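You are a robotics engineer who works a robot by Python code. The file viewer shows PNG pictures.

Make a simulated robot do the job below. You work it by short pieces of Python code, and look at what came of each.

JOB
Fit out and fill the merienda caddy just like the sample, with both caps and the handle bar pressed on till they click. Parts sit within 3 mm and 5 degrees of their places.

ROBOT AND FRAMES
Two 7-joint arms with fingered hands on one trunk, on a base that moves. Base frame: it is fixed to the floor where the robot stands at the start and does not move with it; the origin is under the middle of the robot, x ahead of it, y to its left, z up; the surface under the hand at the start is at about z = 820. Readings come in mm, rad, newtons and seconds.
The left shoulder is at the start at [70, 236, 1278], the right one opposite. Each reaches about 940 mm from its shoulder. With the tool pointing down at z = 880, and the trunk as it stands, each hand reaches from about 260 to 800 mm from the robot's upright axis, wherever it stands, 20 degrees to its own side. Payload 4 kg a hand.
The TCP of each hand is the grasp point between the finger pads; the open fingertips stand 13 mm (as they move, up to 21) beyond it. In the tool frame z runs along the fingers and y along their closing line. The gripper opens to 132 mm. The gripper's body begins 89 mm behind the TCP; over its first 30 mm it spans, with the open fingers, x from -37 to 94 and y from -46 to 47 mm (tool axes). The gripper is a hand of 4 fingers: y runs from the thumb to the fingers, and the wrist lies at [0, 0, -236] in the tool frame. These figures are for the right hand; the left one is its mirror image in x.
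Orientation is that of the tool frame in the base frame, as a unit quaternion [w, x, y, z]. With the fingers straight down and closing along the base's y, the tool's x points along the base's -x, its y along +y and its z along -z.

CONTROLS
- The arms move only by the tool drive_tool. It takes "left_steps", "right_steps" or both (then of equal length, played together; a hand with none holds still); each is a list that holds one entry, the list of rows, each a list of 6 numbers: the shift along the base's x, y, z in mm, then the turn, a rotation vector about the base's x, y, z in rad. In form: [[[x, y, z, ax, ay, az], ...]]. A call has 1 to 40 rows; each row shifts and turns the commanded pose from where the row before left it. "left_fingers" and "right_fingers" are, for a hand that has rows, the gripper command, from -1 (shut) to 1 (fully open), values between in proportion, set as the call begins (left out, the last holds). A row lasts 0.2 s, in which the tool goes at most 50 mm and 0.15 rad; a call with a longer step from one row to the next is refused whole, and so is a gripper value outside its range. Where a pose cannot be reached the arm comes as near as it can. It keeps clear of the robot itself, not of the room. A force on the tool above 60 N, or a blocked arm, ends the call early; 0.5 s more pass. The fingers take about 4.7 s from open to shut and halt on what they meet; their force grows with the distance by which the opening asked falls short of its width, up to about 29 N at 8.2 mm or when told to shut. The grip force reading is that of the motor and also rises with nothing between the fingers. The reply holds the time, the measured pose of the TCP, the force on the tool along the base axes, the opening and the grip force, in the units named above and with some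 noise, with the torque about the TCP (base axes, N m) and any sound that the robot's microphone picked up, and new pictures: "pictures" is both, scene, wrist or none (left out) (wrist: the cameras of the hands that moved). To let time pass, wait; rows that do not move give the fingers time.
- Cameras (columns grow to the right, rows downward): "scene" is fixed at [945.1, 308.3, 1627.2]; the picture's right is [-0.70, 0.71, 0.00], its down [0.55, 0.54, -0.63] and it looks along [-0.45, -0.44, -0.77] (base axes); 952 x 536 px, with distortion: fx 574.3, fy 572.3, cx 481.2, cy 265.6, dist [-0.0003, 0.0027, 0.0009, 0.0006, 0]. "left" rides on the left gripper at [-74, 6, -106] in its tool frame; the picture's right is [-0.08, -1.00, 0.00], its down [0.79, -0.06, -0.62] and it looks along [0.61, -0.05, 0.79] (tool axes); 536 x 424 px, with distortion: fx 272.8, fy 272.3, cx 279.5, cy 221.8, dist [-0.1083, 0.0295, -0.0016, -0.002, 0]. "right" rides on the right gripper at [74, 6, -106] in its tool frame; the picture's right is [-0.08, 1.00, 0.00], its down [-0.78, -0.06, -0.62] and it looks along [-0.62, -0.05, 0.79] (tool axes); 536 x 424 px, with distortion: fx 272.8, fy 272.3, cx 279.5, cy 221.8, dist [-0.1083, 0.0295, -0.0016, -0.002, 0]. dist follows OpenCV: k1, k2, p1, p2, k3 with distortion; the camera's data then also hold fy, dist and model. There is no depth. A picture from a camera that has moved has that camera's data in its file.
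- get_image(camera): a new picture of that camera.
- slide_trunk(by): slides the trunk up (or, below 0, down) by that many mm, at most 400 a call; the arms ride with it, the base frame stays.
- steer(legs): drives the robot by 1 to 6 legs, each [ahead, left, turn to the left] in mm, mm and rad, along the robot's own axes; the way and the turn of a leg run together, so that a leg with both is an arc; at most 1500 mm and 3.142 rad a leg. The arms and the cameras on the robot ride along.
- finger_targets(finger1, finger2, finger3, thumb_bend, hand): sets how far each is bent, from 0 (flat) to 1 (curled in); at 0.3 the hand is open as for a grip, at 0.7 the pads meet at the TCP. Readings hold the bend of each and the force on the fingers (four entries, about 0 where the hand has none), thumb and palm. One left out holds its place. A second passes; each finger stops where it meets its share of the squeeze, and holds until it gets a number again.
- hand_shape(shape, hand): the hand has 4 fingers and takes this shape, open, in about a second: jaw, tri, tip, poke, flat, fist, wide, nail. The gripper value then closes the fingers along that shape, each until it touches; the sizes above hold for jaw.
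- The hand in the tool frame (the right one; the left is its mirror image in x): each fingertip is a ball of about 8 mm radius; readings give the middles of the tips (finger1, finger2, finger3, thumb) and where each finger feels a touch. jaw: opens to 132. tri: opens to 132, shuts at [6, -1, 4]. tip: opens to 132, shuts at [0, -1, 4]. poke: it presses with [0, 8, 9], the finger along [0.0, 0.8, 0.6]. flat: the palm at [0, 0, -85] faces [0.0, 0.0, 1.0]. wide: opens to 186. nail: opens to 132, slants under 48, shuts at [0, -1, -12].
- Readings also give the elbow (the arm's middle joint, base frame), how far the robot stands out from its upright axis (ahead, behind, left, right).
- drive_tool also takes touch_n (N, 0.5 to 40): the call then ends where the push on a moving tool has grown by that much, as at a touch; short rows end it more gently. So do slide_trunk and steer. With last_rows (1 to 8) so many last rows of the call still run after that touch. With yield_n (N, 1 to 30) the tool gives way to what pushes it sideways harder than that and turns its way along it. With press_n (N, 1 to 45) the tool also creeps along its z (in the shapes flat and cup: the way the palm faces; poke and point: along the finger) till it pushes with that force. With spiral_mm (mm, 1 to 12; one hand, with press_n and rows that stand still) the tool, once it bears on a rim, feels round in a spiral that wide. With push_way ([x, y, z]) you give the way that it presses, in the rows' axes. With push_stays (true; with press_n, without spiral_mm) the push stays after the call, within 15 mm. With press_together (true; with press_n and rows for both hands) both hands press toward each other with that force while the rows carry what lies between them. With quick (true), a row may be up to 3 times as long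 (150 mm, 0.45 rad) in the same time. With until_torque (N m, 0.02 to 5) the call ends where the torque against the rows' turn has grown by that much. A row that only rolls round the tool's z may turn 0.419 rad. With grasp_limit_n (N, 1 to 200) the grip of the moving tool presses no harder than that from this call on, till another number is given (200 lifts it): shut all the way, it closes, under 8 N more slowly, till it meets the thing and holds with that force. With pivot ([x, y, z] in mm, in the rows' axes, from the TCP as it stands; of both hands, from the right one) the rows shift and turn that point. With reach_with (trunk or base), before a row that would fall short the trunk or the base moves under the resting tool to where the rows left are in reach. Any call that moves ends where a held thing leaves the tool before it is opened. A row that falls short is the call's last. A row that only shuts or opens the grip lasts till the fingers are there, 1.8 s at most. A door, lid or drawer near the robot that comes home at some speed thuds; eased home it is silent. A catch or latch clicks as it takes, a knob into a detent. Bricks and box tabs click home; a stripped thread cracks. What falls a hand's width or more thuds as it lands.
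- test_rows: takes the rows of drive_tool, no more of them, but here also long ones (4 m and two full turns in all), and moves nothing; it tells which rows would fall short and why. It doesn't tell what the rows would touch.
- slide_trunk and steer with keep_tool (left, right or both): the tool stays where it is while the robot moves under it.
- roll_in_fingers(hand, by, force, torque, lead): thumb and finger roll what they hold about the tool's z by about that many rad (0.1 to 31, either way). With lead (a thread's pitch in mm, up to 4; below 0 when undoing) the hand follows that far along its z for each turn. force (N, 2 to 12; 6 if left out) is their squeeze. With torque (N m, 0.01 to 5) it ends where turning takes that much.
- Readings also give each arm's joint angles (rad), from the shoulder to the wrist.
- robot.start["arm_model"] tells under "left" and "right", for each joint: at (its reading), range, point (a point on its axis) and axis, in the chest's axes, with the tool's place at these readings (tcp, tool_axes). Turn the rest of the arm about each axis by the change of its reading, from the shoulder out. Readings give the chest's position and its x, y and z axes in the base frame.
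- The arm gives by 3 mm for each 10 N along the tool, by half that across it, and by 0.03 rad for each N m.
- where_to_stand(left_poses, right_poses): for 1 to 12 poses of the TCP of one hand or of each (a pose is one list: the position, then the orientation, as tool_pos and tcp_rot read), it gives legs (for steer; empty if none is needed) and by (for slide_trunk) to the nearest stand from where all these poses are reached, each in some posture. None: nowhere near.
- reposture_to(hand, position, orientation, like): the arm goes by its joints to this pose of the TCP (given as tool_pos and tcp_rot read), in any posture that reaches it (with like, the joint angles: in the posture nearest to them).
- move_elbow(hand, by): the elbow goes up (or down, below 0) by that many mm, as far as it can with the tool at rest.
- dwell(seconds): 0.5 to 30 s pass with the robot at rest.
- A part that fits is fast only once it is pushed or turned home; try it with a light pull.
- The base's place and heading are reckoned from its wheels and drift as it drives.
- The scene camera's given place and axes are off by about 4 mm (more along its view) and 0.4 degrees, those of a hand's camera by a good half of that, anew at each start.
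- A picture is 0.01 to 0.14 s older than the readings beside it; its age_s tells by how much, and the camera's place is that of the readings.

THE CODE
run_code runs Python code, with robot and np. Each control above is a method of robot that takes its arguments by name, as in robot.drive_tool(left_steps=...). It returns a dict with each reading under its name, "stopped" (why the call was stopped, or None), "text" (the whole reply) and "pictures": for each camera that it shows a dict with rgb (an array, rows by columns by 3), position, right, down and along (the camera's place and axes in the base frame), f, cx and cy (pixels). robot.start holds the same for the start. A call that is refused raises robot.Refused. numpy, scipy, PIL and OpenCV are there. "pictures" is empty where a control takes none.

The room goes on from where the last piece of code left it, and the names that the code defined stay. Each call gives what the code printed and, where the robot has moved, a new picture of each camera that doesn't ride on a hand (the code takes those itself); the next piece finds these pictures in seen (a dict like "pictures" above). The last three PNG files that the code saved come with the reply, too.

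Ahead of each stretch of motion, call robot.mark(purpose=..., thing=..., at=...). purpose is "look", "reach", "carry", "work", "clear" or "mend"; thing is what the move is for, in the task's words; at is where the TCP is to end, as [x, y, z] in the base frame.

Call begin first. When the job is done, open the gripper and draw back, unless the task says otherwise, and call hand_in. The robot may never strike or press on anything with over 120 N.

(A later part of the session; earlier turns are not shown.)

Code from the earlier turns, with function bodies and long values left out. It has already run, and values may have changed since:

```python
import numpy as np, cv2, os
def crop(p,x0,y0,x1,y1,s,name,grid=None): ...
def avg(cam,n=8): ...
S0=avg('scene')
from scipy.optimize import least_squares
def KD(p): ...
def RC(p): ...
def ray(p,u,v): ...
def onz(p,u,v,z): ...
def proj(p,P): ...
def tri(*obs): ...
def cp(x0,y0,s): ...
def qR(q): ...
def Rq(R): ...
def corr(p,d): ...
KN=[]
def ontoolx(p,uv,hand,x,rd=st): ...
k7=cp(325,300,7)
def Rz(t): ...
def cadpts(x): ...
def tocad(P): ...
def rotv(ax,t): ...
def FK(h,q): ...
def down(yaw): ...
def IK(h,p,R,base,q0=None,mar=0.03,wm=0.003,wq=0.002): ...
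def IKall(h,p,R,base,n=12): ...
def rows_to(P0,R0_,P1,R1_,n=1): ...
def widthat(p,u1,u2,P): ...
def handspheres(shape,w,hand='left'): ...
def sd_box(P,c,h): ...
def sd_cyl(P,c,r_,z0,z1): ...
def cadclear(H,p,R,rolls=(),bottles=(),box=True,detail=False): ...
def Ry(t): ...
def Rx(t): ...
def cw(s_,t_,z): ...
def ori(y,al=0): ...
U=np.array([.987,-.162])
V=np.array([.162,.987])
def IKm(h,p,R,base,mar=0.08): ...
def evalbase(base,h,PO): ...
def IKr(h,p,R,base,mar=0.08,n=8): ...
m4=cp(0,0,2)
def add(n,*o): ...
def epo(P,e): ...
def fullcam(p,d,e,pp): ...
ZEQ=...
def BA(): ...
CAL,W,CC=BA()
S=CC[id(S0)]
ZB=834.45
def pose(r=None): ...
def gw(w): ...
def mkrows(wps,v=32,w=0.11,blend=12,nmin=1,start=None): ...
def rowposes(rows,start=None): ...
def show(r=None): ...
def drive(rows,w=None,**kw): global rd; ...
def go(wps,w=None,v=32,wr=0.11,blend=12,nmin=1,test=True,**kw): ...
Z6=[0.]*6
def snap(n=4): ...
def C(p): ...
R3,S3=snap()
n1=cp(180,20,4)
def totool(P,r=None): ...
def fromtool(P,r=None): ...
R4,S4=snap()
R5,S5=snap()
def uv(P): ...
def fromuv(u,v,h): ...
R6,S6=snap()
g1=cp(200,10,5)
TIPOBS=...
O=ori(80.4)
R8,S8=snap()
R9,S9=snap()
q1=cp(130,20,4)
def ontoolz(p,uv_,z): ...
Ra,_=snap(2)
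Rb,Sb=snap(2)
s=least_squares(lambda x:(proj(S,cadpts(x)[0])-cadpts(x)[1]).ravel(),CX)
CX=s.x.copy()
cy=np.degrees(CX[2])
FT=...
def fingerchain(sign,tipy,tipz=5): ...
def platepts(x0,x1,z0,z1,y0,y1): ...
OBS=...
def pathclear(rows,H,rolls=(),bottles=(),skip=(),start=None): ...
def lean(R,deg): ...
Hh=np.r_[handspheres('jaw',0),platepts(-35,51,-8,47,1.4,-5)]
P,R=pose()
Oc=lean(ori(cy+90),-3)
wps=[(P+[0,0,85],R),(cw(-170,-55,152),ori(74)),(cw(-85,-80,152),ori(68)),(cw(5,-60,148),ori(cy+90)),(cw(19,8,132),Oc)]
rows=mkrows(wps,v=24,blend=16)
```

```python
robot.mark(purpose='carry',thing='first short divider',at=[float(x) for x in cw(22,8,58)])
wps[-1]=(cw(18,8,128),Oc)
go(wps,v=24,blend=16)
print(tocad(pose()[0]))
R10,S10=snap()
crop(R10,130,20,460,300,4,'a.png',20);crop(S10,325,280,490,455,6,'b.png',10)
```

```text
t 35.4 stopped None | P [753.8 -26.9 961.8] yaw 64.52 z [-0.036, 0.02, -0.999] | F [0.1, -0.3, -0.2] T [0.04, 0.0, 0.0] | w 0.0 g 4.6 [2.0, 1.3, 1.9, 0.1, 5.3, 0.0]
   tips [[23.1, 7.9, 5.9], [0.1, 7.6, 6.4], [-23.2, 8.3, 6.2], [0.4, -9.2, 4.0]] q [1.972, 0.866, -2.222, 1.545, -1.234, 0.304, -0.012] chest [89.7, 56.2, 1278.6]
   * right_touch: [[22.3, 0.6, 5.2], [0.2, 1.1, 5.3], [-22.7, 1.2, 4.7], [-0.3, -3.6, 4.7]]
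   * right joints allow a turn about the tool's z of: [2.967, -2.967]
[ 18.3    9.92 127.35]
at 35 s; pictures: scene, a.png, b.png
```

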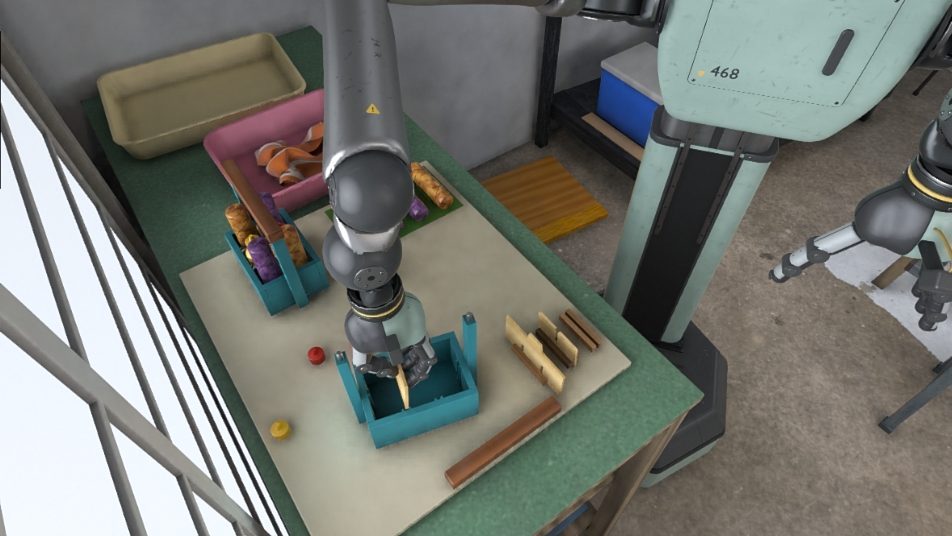

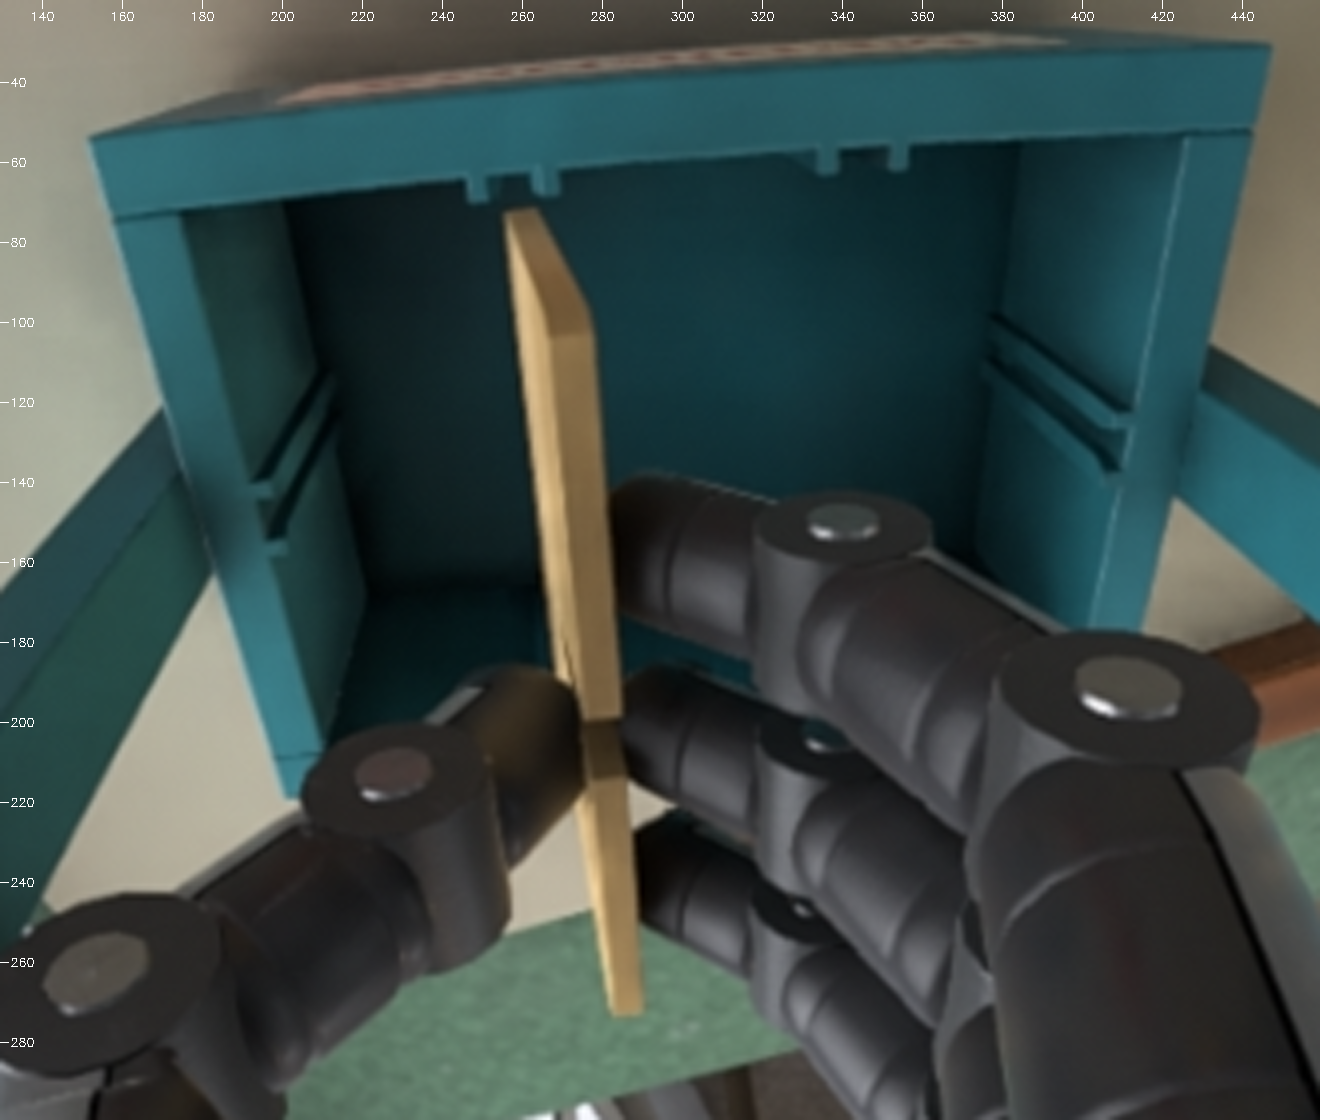

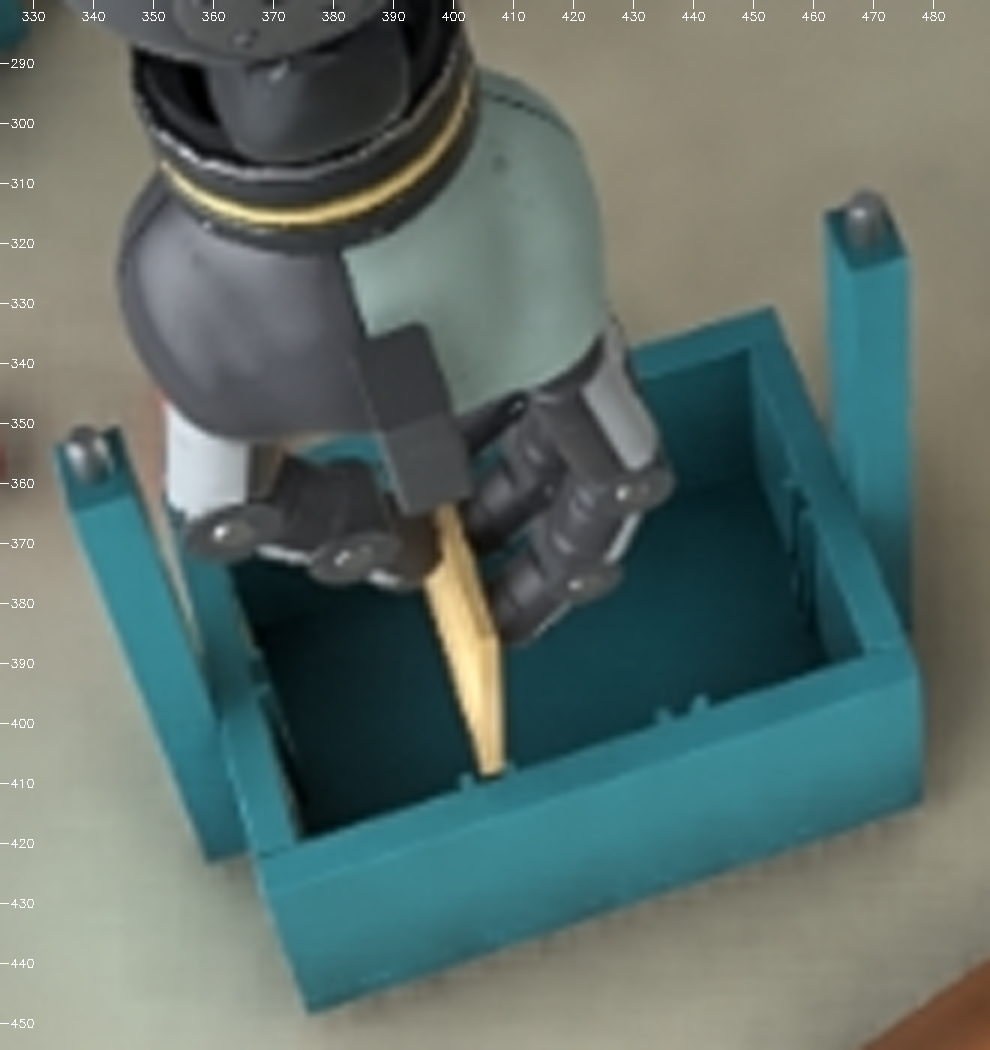

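```python
add('c--',(R10,q1(1271,44)));add('ci--',(R10,q1(1183,137)))
add('c+-',(R10,q1(89,138)),(S0,k7(190,438)));add('ci+-',(R10,q1(180,211)),(S0,k7(247,464)))
add('c++',(R10,q1(284,799)),(S0,k7(309,901)));add('ci++',(R10,q1(325,750)),(S0,k7(349,842)))
ZEQ+= [('c--',k,0) for k in('c+-','ci+-','c++','ci++')]
add('dla',(R6,m4(347,407)));add('taba',(R6,m4(251,246)),(R3,m4(189,462)),(R4,m4(128,561)));add('tabb',(R6,m4(203,115)),(R3,m4(140,380)),(R4,m4(63,478)))
add('dlb',(R3,m4(56,124)));add('d1a',(R3,n1(406,888)));add('d1b',(R3,n1(355,312)));add('speck',(R3,m4(757,88)),(R4,m4(792,106)),(R5,m4(794,170)))
add('c--',(R5,m4(107,261)));add('c-+',(R5,m4(191,491)));add('cb--',(R5,m4(210,206)))
KN=[(dict(ep=0),X,o,s_) for _,X,o,s_ in KN[:6]]
sx=cp(500,200,6)
for t,o in zip(R3['rd']['right_fingertips'][1:3],[(583,600),(646,660)]): KN.append((dict(ep=1),fromtool(t,R3['rd']),sx(*o),0.6))
KN.append((dict(ep=1),fromtool(R8['rd']['right_fingertips'][2],R8['rd']),cp(520,275,8)(765,627),0.6))
CAL,W,CC=BA();S=CC[id(S0)];ZB=W['bc'][2];print(ZB)
for p,t,o in TIPOBS: print(proj(C(p),fromtool(t,p['rd']))[0]-o)
cs=np.array([W[k] for k in('c--','c-+','c++','c+-','ci--','ci-+','ci++','ci+-')]);sg=np.array([[-1,-1],[-1,1],[1,1],[1,-1]])
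def f(x):
    M=np.r_[sg*x[3:5],sg*x[5:7]];return (M@Rz(x[2])[:2,:2].T+x[:2]-cs[:,:2]).ravel()
s=least_squares(f,[733,-28,-.44,77,53,67,43]);print(s.x,np.degrees(s.x[2]),s.fun.std(),cs[:,2]-ZB)
CX[:3]=s.x[:3];cy=np.degrees(CX[2]);ZR=cs[:,2].mean()
c10=CC[id(R10)];print('pic corr',c10['position']-C(R10)['position'])
for q in [(469,203),(490,202),(534,198),(560,195),(818,175),(839,173),(889,171),(908,170),(509,172),(865,146),(272,485),(272,498),(288,540),(288,553),(1114,414),(1113,426),(1103,472),(1102,483)]: print(q,tocad(onz(c10,*q1(*q),ZR)))
# plate outline from the picture where it lay leaning
c6=CC[id(R6)]
def onplane(p,uv_,P0,n):
    o,d=ray(p,*uv_);return o+d*((P0-o)@n)/(d@n)
A0=onz(c6,*g1(472,25),ZB+2);up=np.r_[U*np.sin(np.radians(29.6)),np.cos(np.radians(29.6))];nn=np.cross(up,np.r_[V,0])
for q in [(472,25),(340,31),(200,38),(183,55),(303,910),(316,905),(400,826),(470,760),(387,452),(393,492),(242,514),(257,586)]:
    X=onplane(c6,g1(*q),A0,nn)-A0;print(q,round(X[:2]@V,2),round(X@up,2))
```

```text
cost 70.82888204985605 156 epoch [ 0.22 -0.33] -0.13030383420178113
scene [-0.32  1.12 -0.9 ] [-0.08  0.37  0.44] sd [1.88 1.89 1.28] [0.12 0.12 0.1 ]
right [-0.84 -0.69  3.17] [-0.04  0.16 -0.05] sd [0.72 0.86 0.6 ] [0.09 0.11 0.09]
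left [ 1.27  1.35 -0.24] [-0.15 -0.04  0.09] sd [1.35 1.51 1.52] [0.21 0.15 0.16]
834.389030021868
[-0.56  2.14]
[0.22 1.05]
[-0.03 -0.03]
[1.26 3.46]
[0.19 0.71]
[733.48 -28.26  -0.45  76.4   53.43  66.72  43.69] -25.785252546587866 0.16800733379071878 [70.01 70.12 70.12 69.92 70.09 69.9  69.95 69.93]
pic corr [ 0.49 -0.17  0.08]
(469, 203) [ 28.94 -40.76  70.  ]
(490, 202) [ 26.18 -40.65  70.  ]
(534, 198) [ 20.38 -40.64  70.  ]
(560, 195) [ 16.94 -40.73  70.  ]
(818, 175) [-17.21 -40.84  70.  ]
(839, 173) [-20.01 -40.93  70.  ]
(889, 171) [-26.73 -40.82  70.  ]
(908, 170) [-29.3  -40.82  70.  ]
(509, 172) [ 23.27 -44.03  70.  ]
(865, 146) [-23.34 -44.    70.  ]
(272, 485) [63.81 -5.01 70.  ]
(272, 498) [64.3  -2.99 70.  ]
(288, 540) [63.5   3.99 70.  ]
(288, 553) [64.02  6.14 70.  ]
(1114, 414) [-64.19  -5.69  70.  ]
(1113, 426) [-64.4   -3.81  70.  ]
(1103, 472) [-64.2    3.53  70.  ]
(1102, 483) [-64.39   5.36  70.  ]
(472, 25) 0.0 -0.0
(340, 31) -0.26 28.49
(200, 38) -0.54 51.53
(183, 55) 0.59 54.28
(303, 910) 85.86 55.31
(316, 905) 86.71 52.61
(400, 826) 86.49 32.04
(470, 760) 86.21 12.01
(387, 452) 40.77 26.95
(393, 492) 45.43 26.41
(242, 514) 39.53 55.57
(257, 586) 47.08 54.87
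at 35 s; pictures: none, as the robot has not moved
```

```python
sy=cp(325,280,6)
zt=pose()[0][2]
print('near bottom',tocad(onz(c10,*q1(521,209),zt-47.8)),'near top',tocad(onz(c10,*q1(572,335),zt+7.6)),'far top',tocad(onz(c10,*q1(627,1015),zt+7.6)))
print('scene far bottom',tocad(onz(S,*sy(494,774),zt-47.8)),'far top',tocad(tri((S,*sy(489,636)),(c10,*q1(627,1015)))[0]))
print('ribs scene',[tocad(onz(S,*k7(*q),ZR)) for q in [(545,768),(593,753),(772,692),(818,678)]])
print('tcp',tocad(pose()[0]))
crop(R10,235,50,295,115,14,'a.png',5);crop(S10,390,375,425,420,20,'b.png',5)
```

```text
near bottom [ 21.92 -40.85  79.61] near top [ 17.01 -38.95 135.01] far top [ 17.34  45.25 135.01]
scene far bottom [22.14 47.93 79.61] far top [ 16.94  44.73 135.49]
ribs scene [array([27.77, 42.15, 70.  ]), array([18.25, 42.34, 70.  ]), array([-17.99,  42.03,  70.  ]), array([-27.31,  42.28,  70.  ])]
tcp [ 17.71  10.06 127.41]
at 35 s; pictures: a.png, b.png
```

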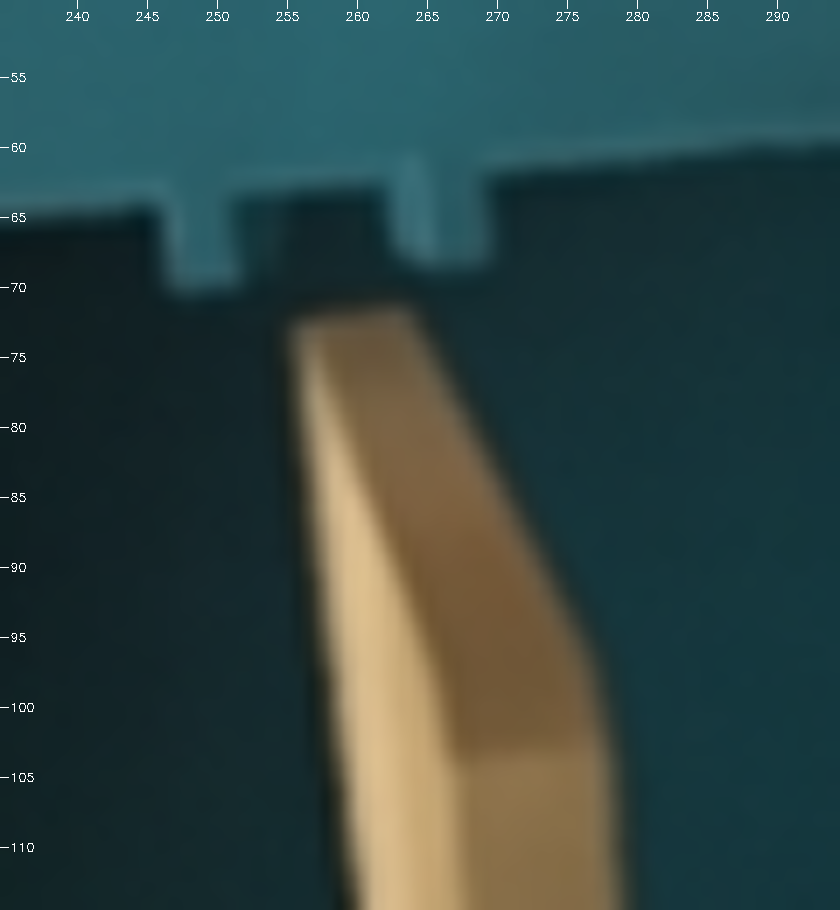

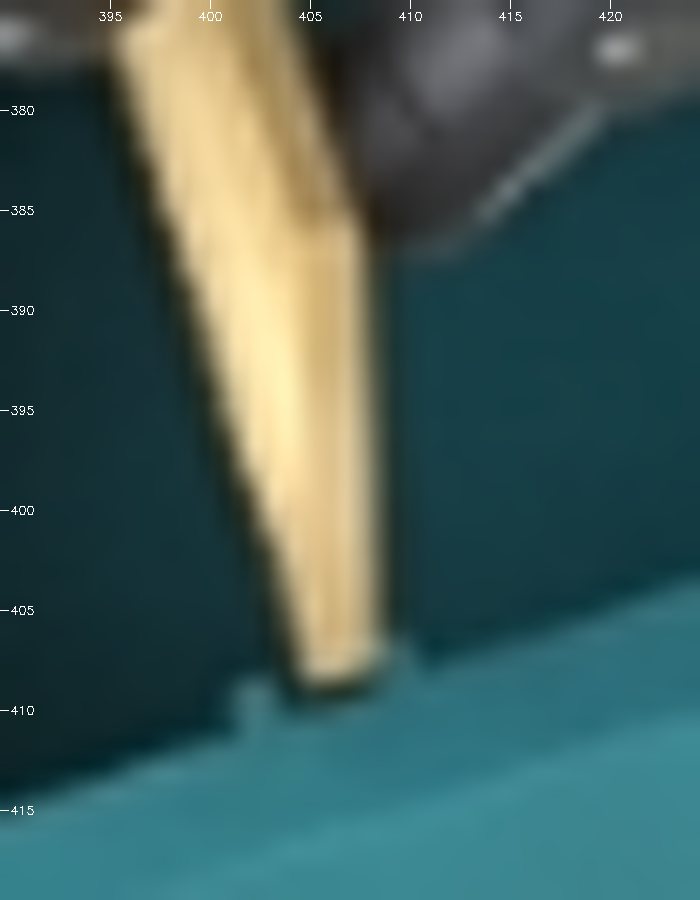

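```python
def cd(ds,dt,dz,rs=0,rt=0,rz=0,n=1): return [list(np.r_[Rz(CX[2])@[ds,dt,dz],Rz(CX[2])@np.radians([rs,rt,rz])]/n)]*n
drive(cd(1.25,-2.7,-7.5,n=3))
print(tocad(pose()[0]))
R11,S11=snap()
crop(R11,235,50,295,115,14,'a.png',5);crop(S11,390,375,425,420,20,'b.png',5)
```

```text
t 36.2 stopped None | P [752.8 -30.4 954.3] yaw 64.52 z [-0.036, 0.02, -0.999] | F [-0.7, 0.4, -0.8] T [0.02, -0.02, 0.03] | w 0.0 g 4.9 [1.9, 1.3, 2.0, 0.0, 5.3, 0.0]
   tips [[23.1, 7.9, 5.9], [0.1, 7.6, 6.4], [-23.2, 8.3, 6.2], [0.4, -9.2, 4.0]] q [1.96, 0.874, -2.224, 1.548, -1.223, 0.293, -0.014] chest [89.7, 55.9, 1278.6]
   * right_touch: [[23.0, 1.2, 4.8], [-0.5, 1.8, 5.2], [-22.7, 1.5, 4.6], [0.5, -3.5, 4.7]]
   * right joints allow a turn about the tool's z of: [2.967, -2.967]
[ 18.33   6.47 119.91]
at 36 s; pictures: scene, a.png, b.png
```

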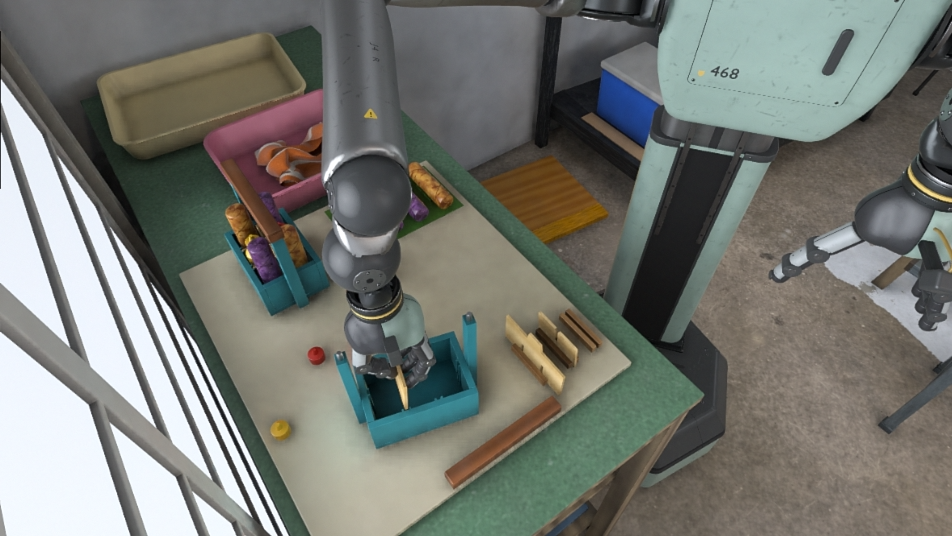

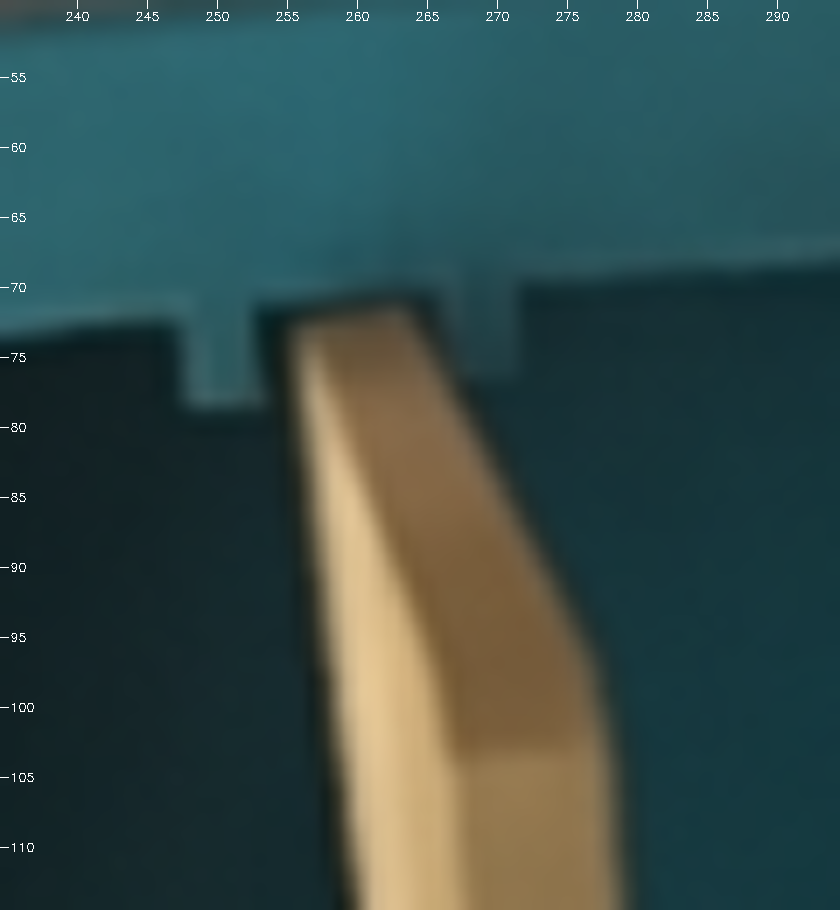

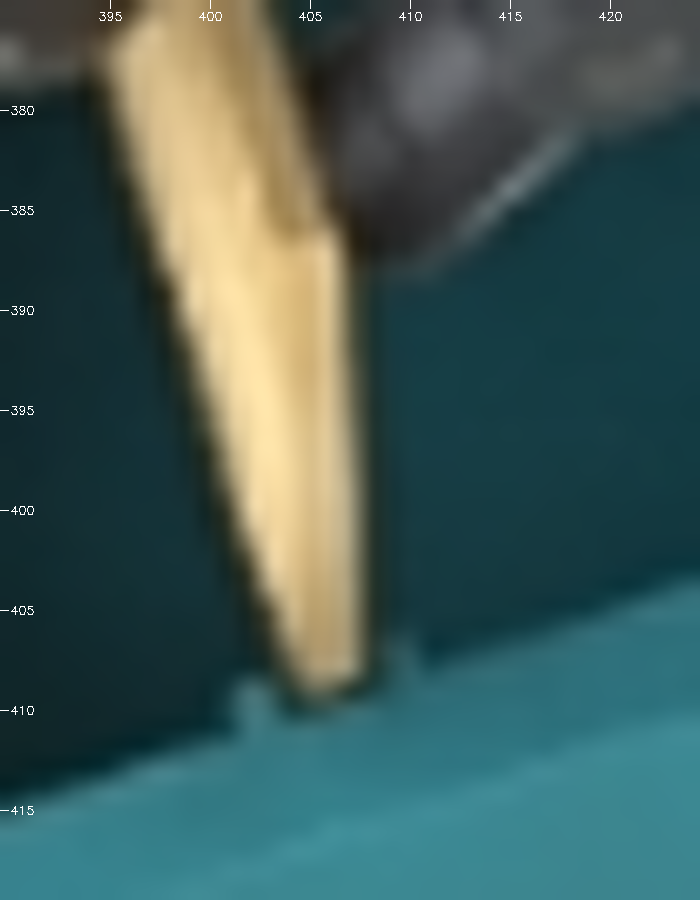

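```python
drive(cd(0,0.3,-1)+cd(0,0,-7,n=5),touch_n=2)
print(tocad(pose()[0]))
R11,S11=snap()
crop(R11,215,40,315,160,8,'a.png',5);crop(S11,380,365,435,425,14,'b.png',5)
```

```text
t 38.0 stopped None | P [753.6 -31.1 946.6] yaw 64.52 z [-0.036, 0.02, -0.999] | F [-0.3, 0.8, -0.1] T [0.01, 0.01, 0.01] | w 0.0 g 4.8 [1.9, 1.4, 2.0, 0.1, 5.4, 0.1]
   tips [[23.1, 7.9, 5.9], [0.1, 7.6, 6.4], [-23.2, 8.3, 6.2], [0.4, -9.2, 4.0]] q [1.944, 0.874, -2.224, 1.546, -1.21, 0.284, -0.012] chest [89.7, 56.0, 1278.6]
   * right_touch: [[23.1, 1.3, 5.1], [-0.4, 0.5, 4.2], [-23.2, 0.7, 5.1], [-0.6, -3.9, 4.8]]
   * right joints allow a turn about the tool's z of: [3.142, -2.967]
[ 19.35   6.19 112.21]
at 38 s; pictures: scene, a.png, b.png
```

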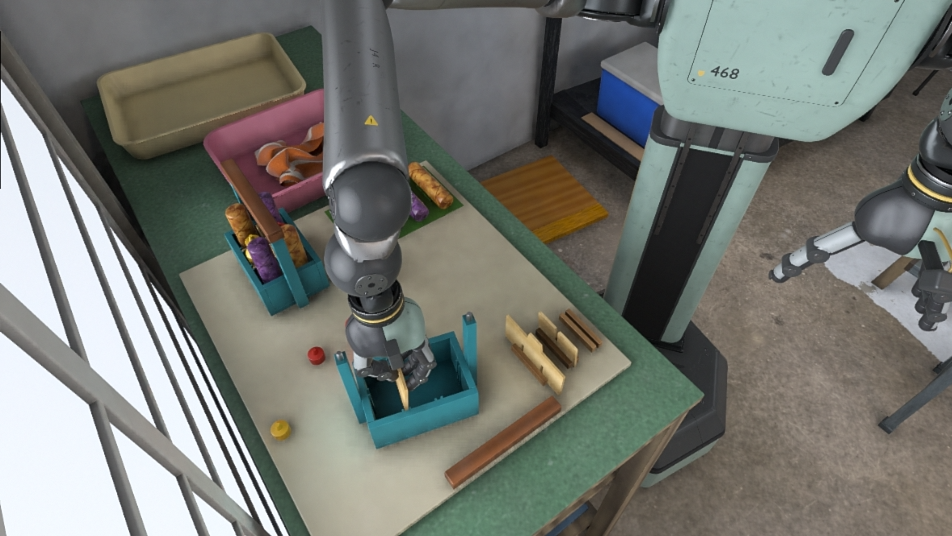

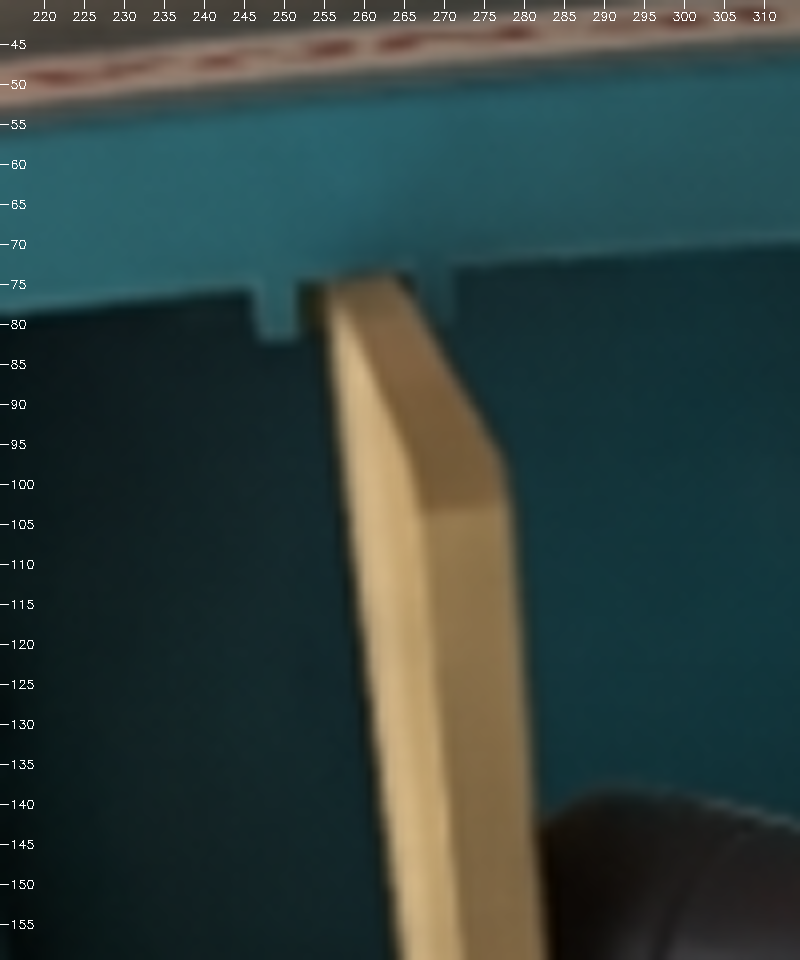

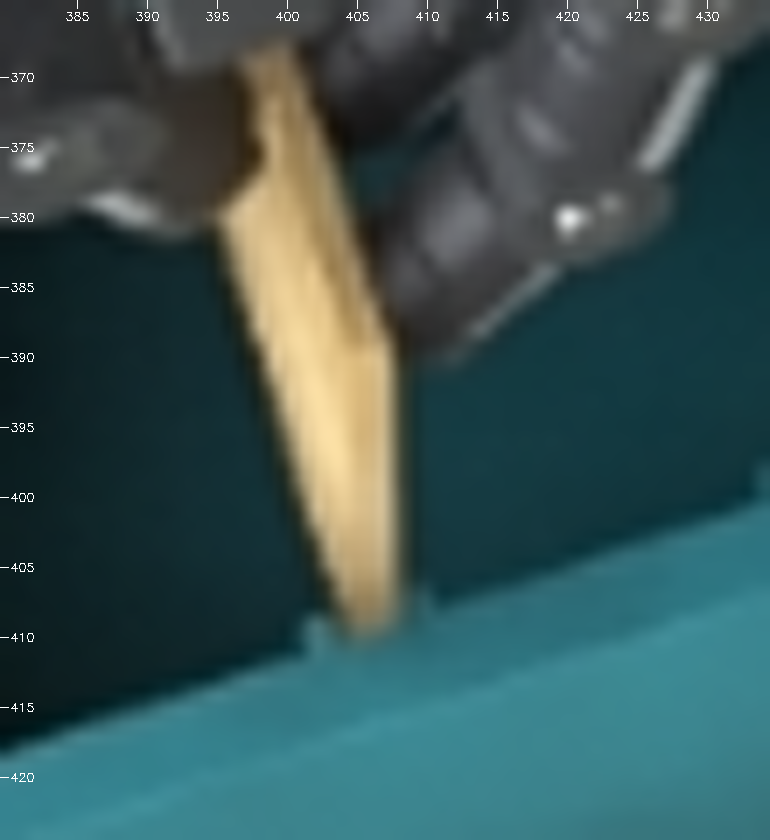

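```python
drive(cd(2.0,0.4,-24,rt=-0.8,n=5)+cd(0.3,0.2,-25,n=5)+cd(0,0,-8,n=6),touch_n=2.5)
print(tocad(pose()[0]))
R11,S11=snap()
crop(R11,100,20,536,340,3,'a.png',20);crop(S11,325,280,490,455,6,'b.png',10)
```

```text
t 39.0 stopped stopped in row 3 (right hand): the force on the tool changed by as much as was asked; the commanded pose now lies on the row's line, as far along as the tool got | P [752.5 -31.1 942.5] yaw 64.52 z [-0.036, 0.02, -0.999] | F [1.5, 0.7, -1.1] T [0.01, 0.0, 0.02] | w 0.0 g 4.9 [2.0, 1.5, 1.9, 0.0, 6.4, 0.1]
   tips [[23.1, 7.9, 5.9], [0.1, 7.6, 6.4], [-23.2, 8.3, 6.2], [0.4, -9.2, 4.0]] q [1.934, 0.874, -2.222, 1.543, -1.204, 0.279, -0.014] chest [89.9, 56.0, 1278.6]
   * right_touch: [[23.1, 0.5, 5.2], [-0.3, 1.0, 5.6], [-23.3, 1.0, 5.0], [0.2, -3.8, 4.8]]
   * right joints allow a turn about the tool's z of: [3.142, -2.967]
   * stopped in row 3 (right hand): the force on the tool changed by as much as was asked; the commanded pose now lies on the row's line, as far along as the tool got
[ 18.36   5.71 108.11]
at 39 s; pictures: scene, a.png, b.png
```

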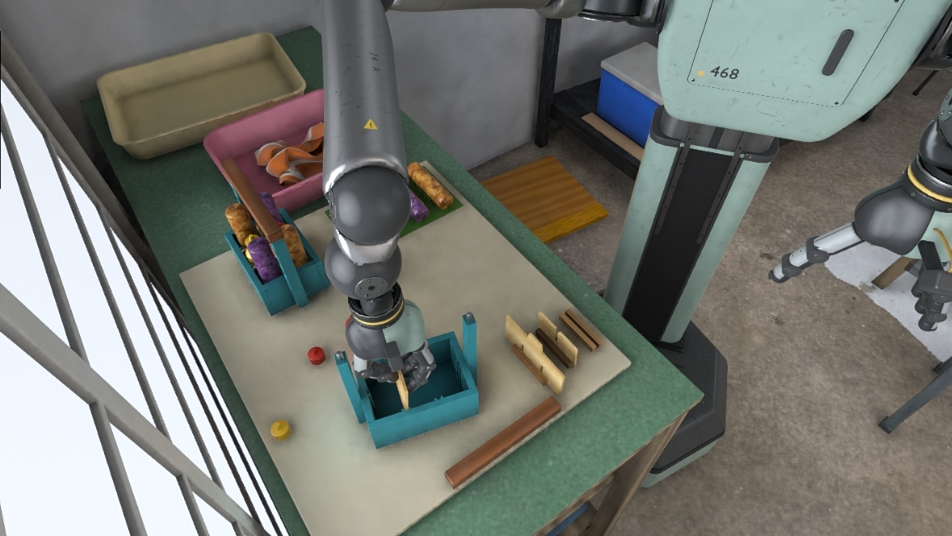

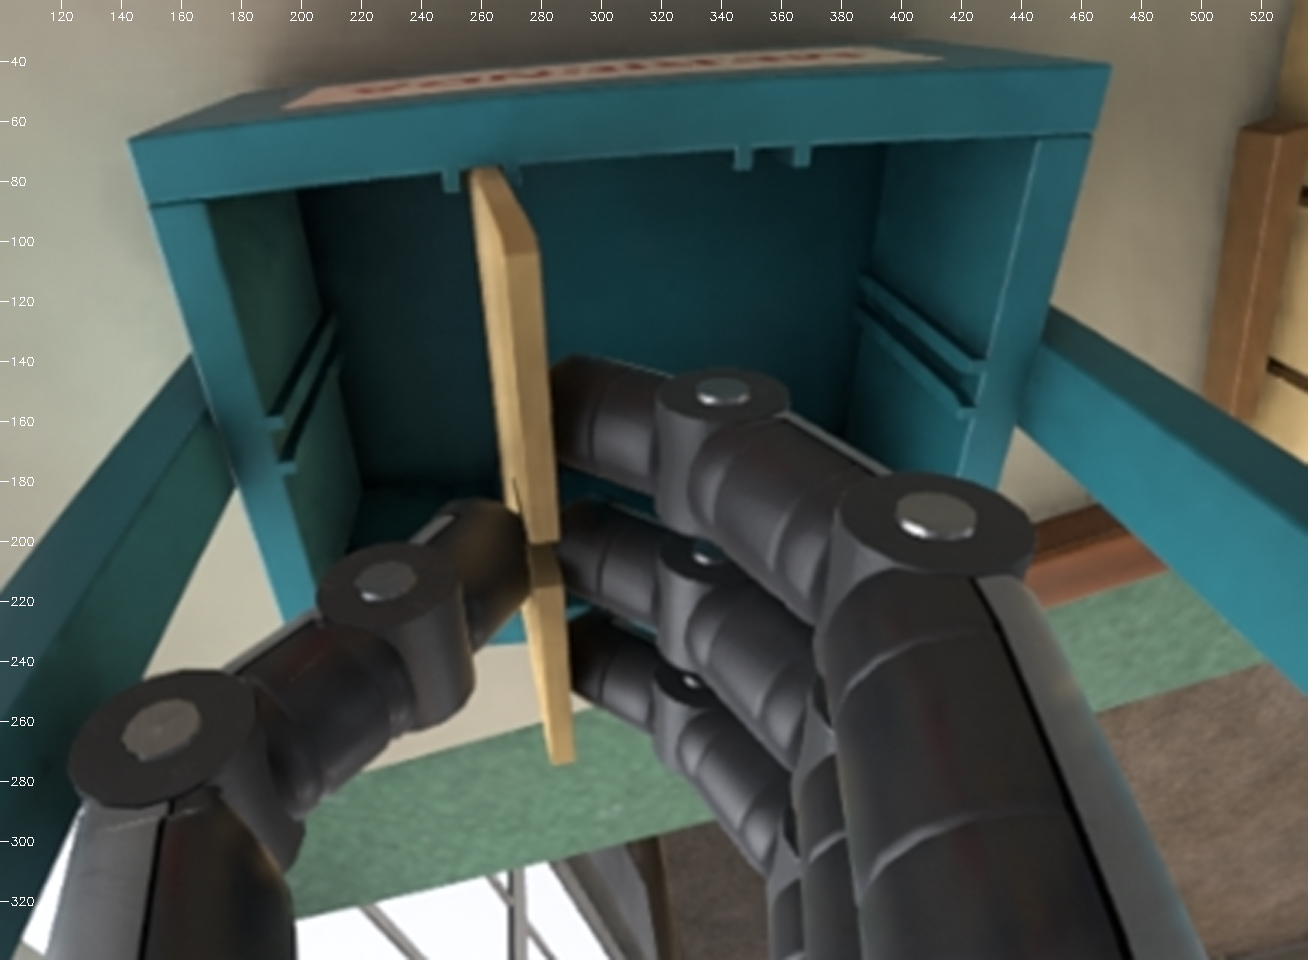

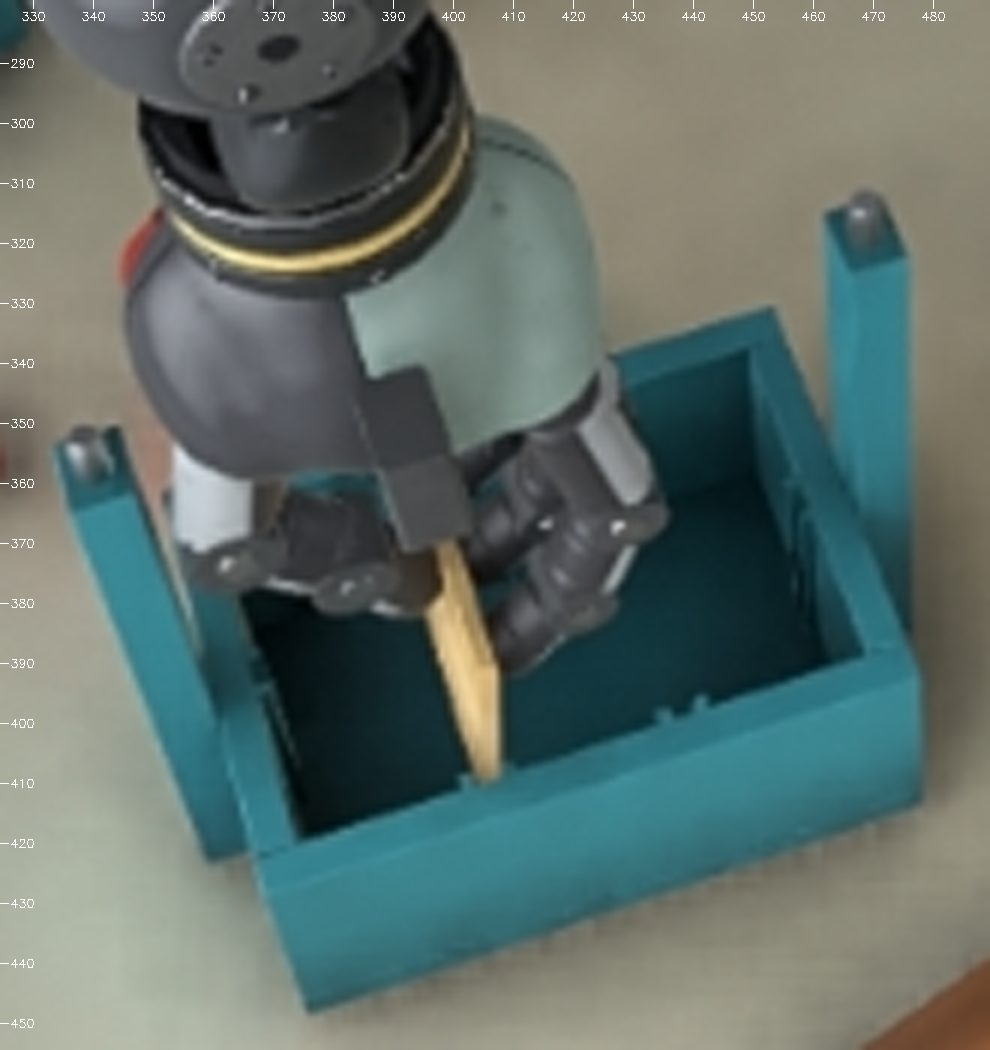

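```python
drive(cd(1.8,1.0,-2,n=2)+cd(1.2,0.2,-16,n=5)+[Z6]*2,touch_n=4)
print(tocad(pose()[0]))
R11,S11=snap()
crop(R11,100,20,536,340,3,'a.png',20);crop(S11,325,280,490,455,6,'b.png',10)
```

```text
t 40.5 stopped stopped in row 5 (right hand): the force on the tool changed by as much as was asked; the commanded pose now lies on the row's line, as far along as the tool got | P [755.7 -30.4 936.8] yaw 64.52 z [-0.036, 0.02, -0.999] | F [0.3, 0.4, -0.5] T [0.0, 0.02, 0.0] | w 0.0 g 5.0 [2.0, 1.1, 2.2, 0.1, 5.7, 0.0]
   tips [[23.1, 7.9, 5.9], [0.1, 7.6, 6.4], [-23.2, 8.3, 6.2], [0.4, -9.2, 4.0]] q [1.918, 0.869, -2.22, 1.529, -1.196, 0.278, -0.021] chest [89.8, 56.0, 1278.6]
   * right_touch: [[23.4, 0.6, 5.3], [0.1, 0.6, 5.9], [-22.8, 0.6, 5.2], [-0.5, -3.0, 3.7]]
   * right joints allow a turn about the tool's z of: [3.142, -2.967]
   * stopped in row 5 (right hand): the force on the tool changed by as much as was asked; the commanded pose now lies on the row's line, as far along as the tool got
[ 20.94   7.73 102.41]
at 41 s; pictures: scene, a.png, b.png
```

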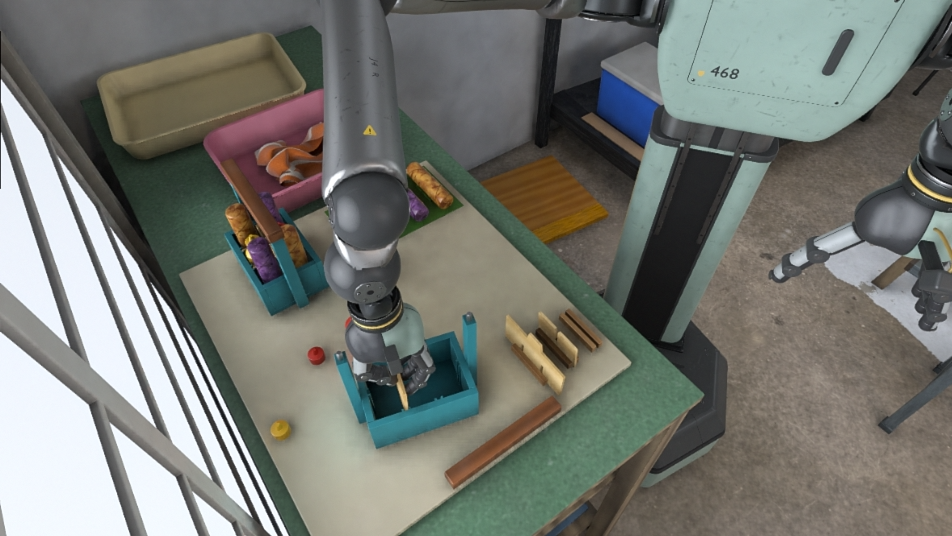

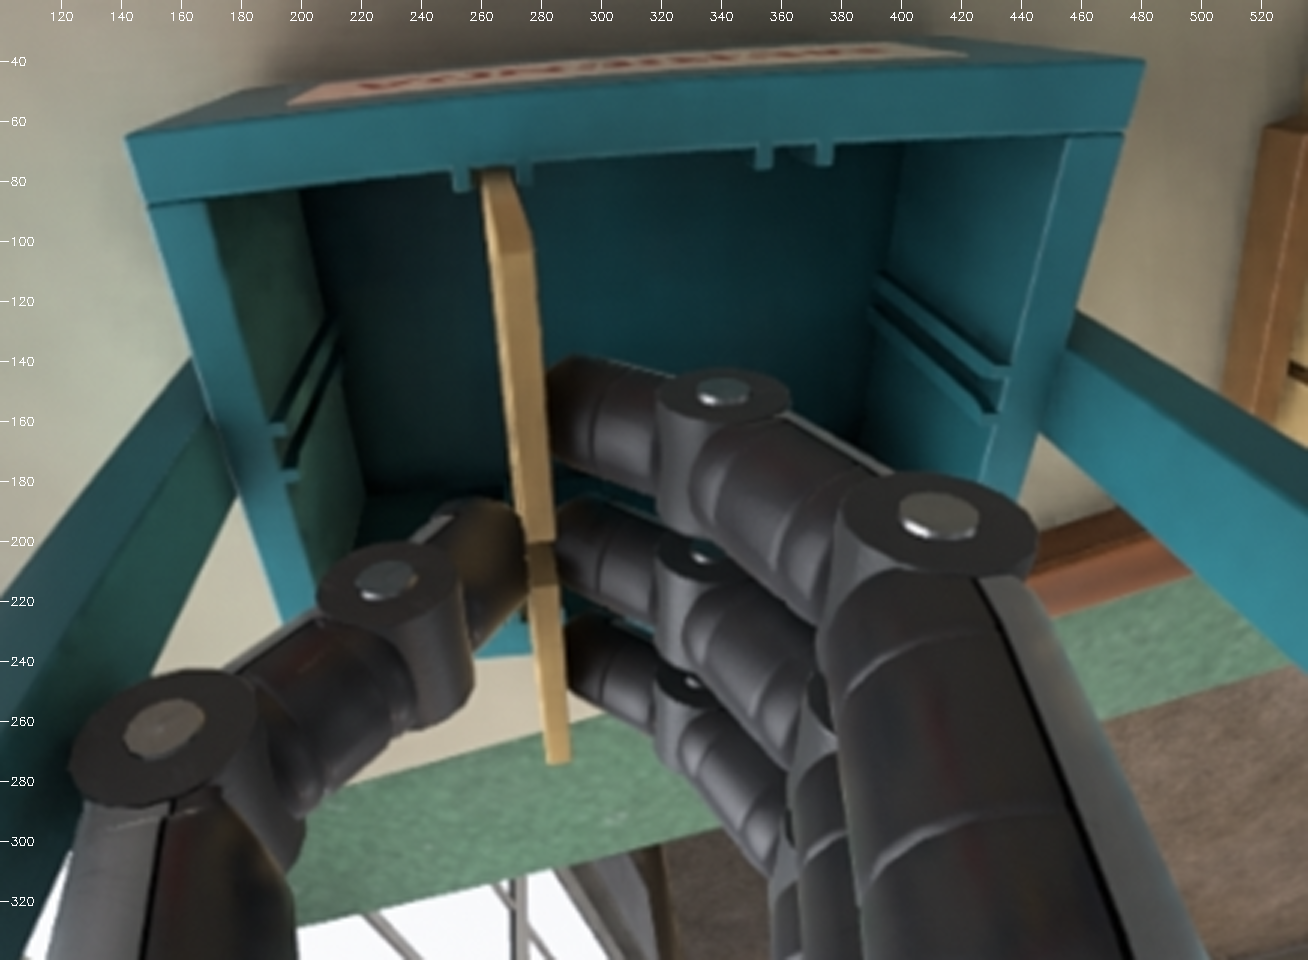

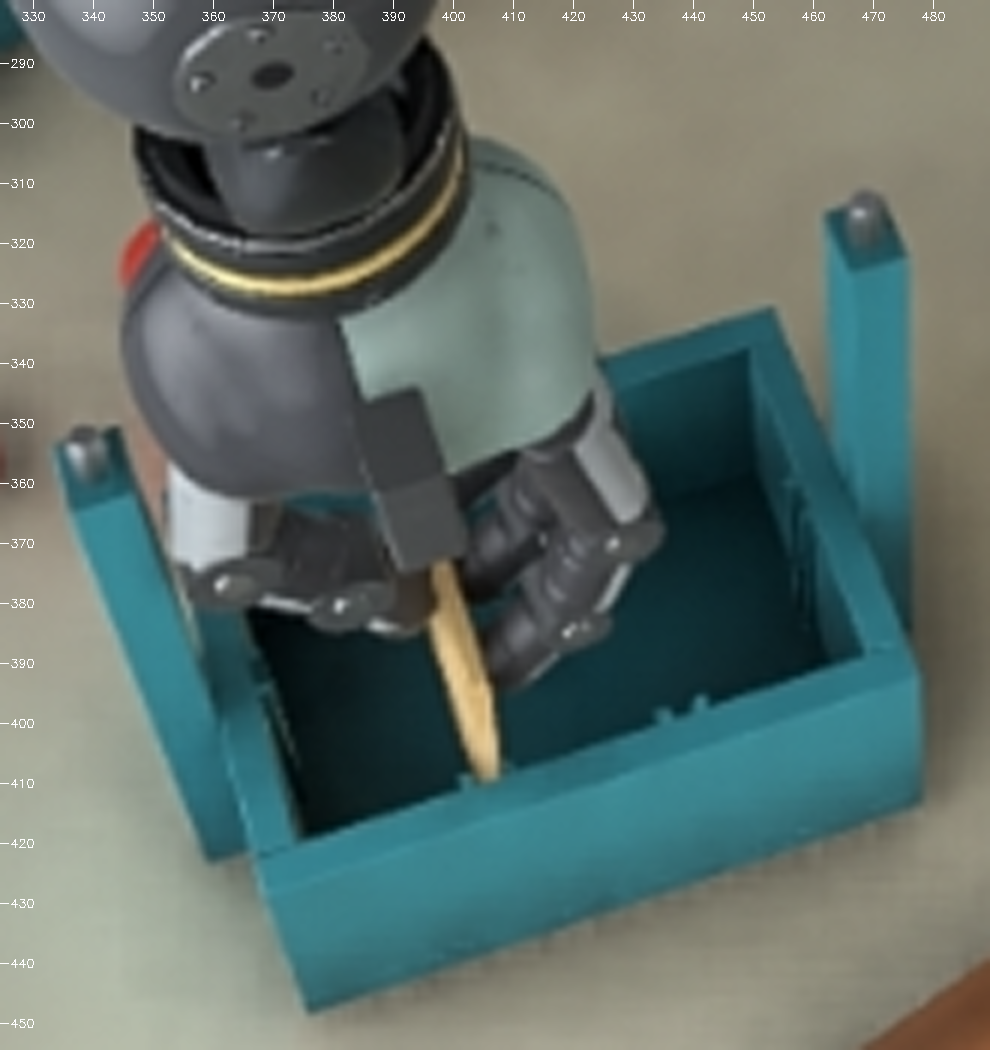

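```python
drive(cd(0.4,-0.3,-10,n=6)+[Z6]*2,touch_n=6)
print(tocad(pose()[0]))
R11,S11=snap()
crop(R11,100,20,536,340,3,'a.png',20);crop(S11,325,280,490,455,6,'b.png',10)
```

```text
t 42.4 stopped None | P [756.2 -30.5 926.7] yaw 64.52 z [-0.036, 0.02, -0.999] | F [2.2, -1.0, 1.3] T [0.0, 0.02, 0.02] | w 0.0 g 5.3 [1.8, 1.0, 1.9, 0.0, 7.3, 0.1]
   tips [[22.3, 8.0, 4.8], [0.1, 7.6, 6.4], [-23.5, 7.6, 5.4], [0.4, -9.2, 4.0]] q [1.897, 0.866, -2.22, 1.52, -1.18, 0.267, -0.021] chest [89.8, 55.7, 1278.7]
   * right_mean force: [1.98, -1.47, 1.94]
   * right_touch: [[22.5, 0.8, 5.4], [0.0, 1.2, 6.2], [-23.1, 1.4, 5.0], [-0.3, -3.0, 3.9]]
   * right joints allow a turn about the tool's z of: [3.142, -2.967]
[21.43  7.86 92.31]
at 42 s; pictures: scene, a.png, b.png
```

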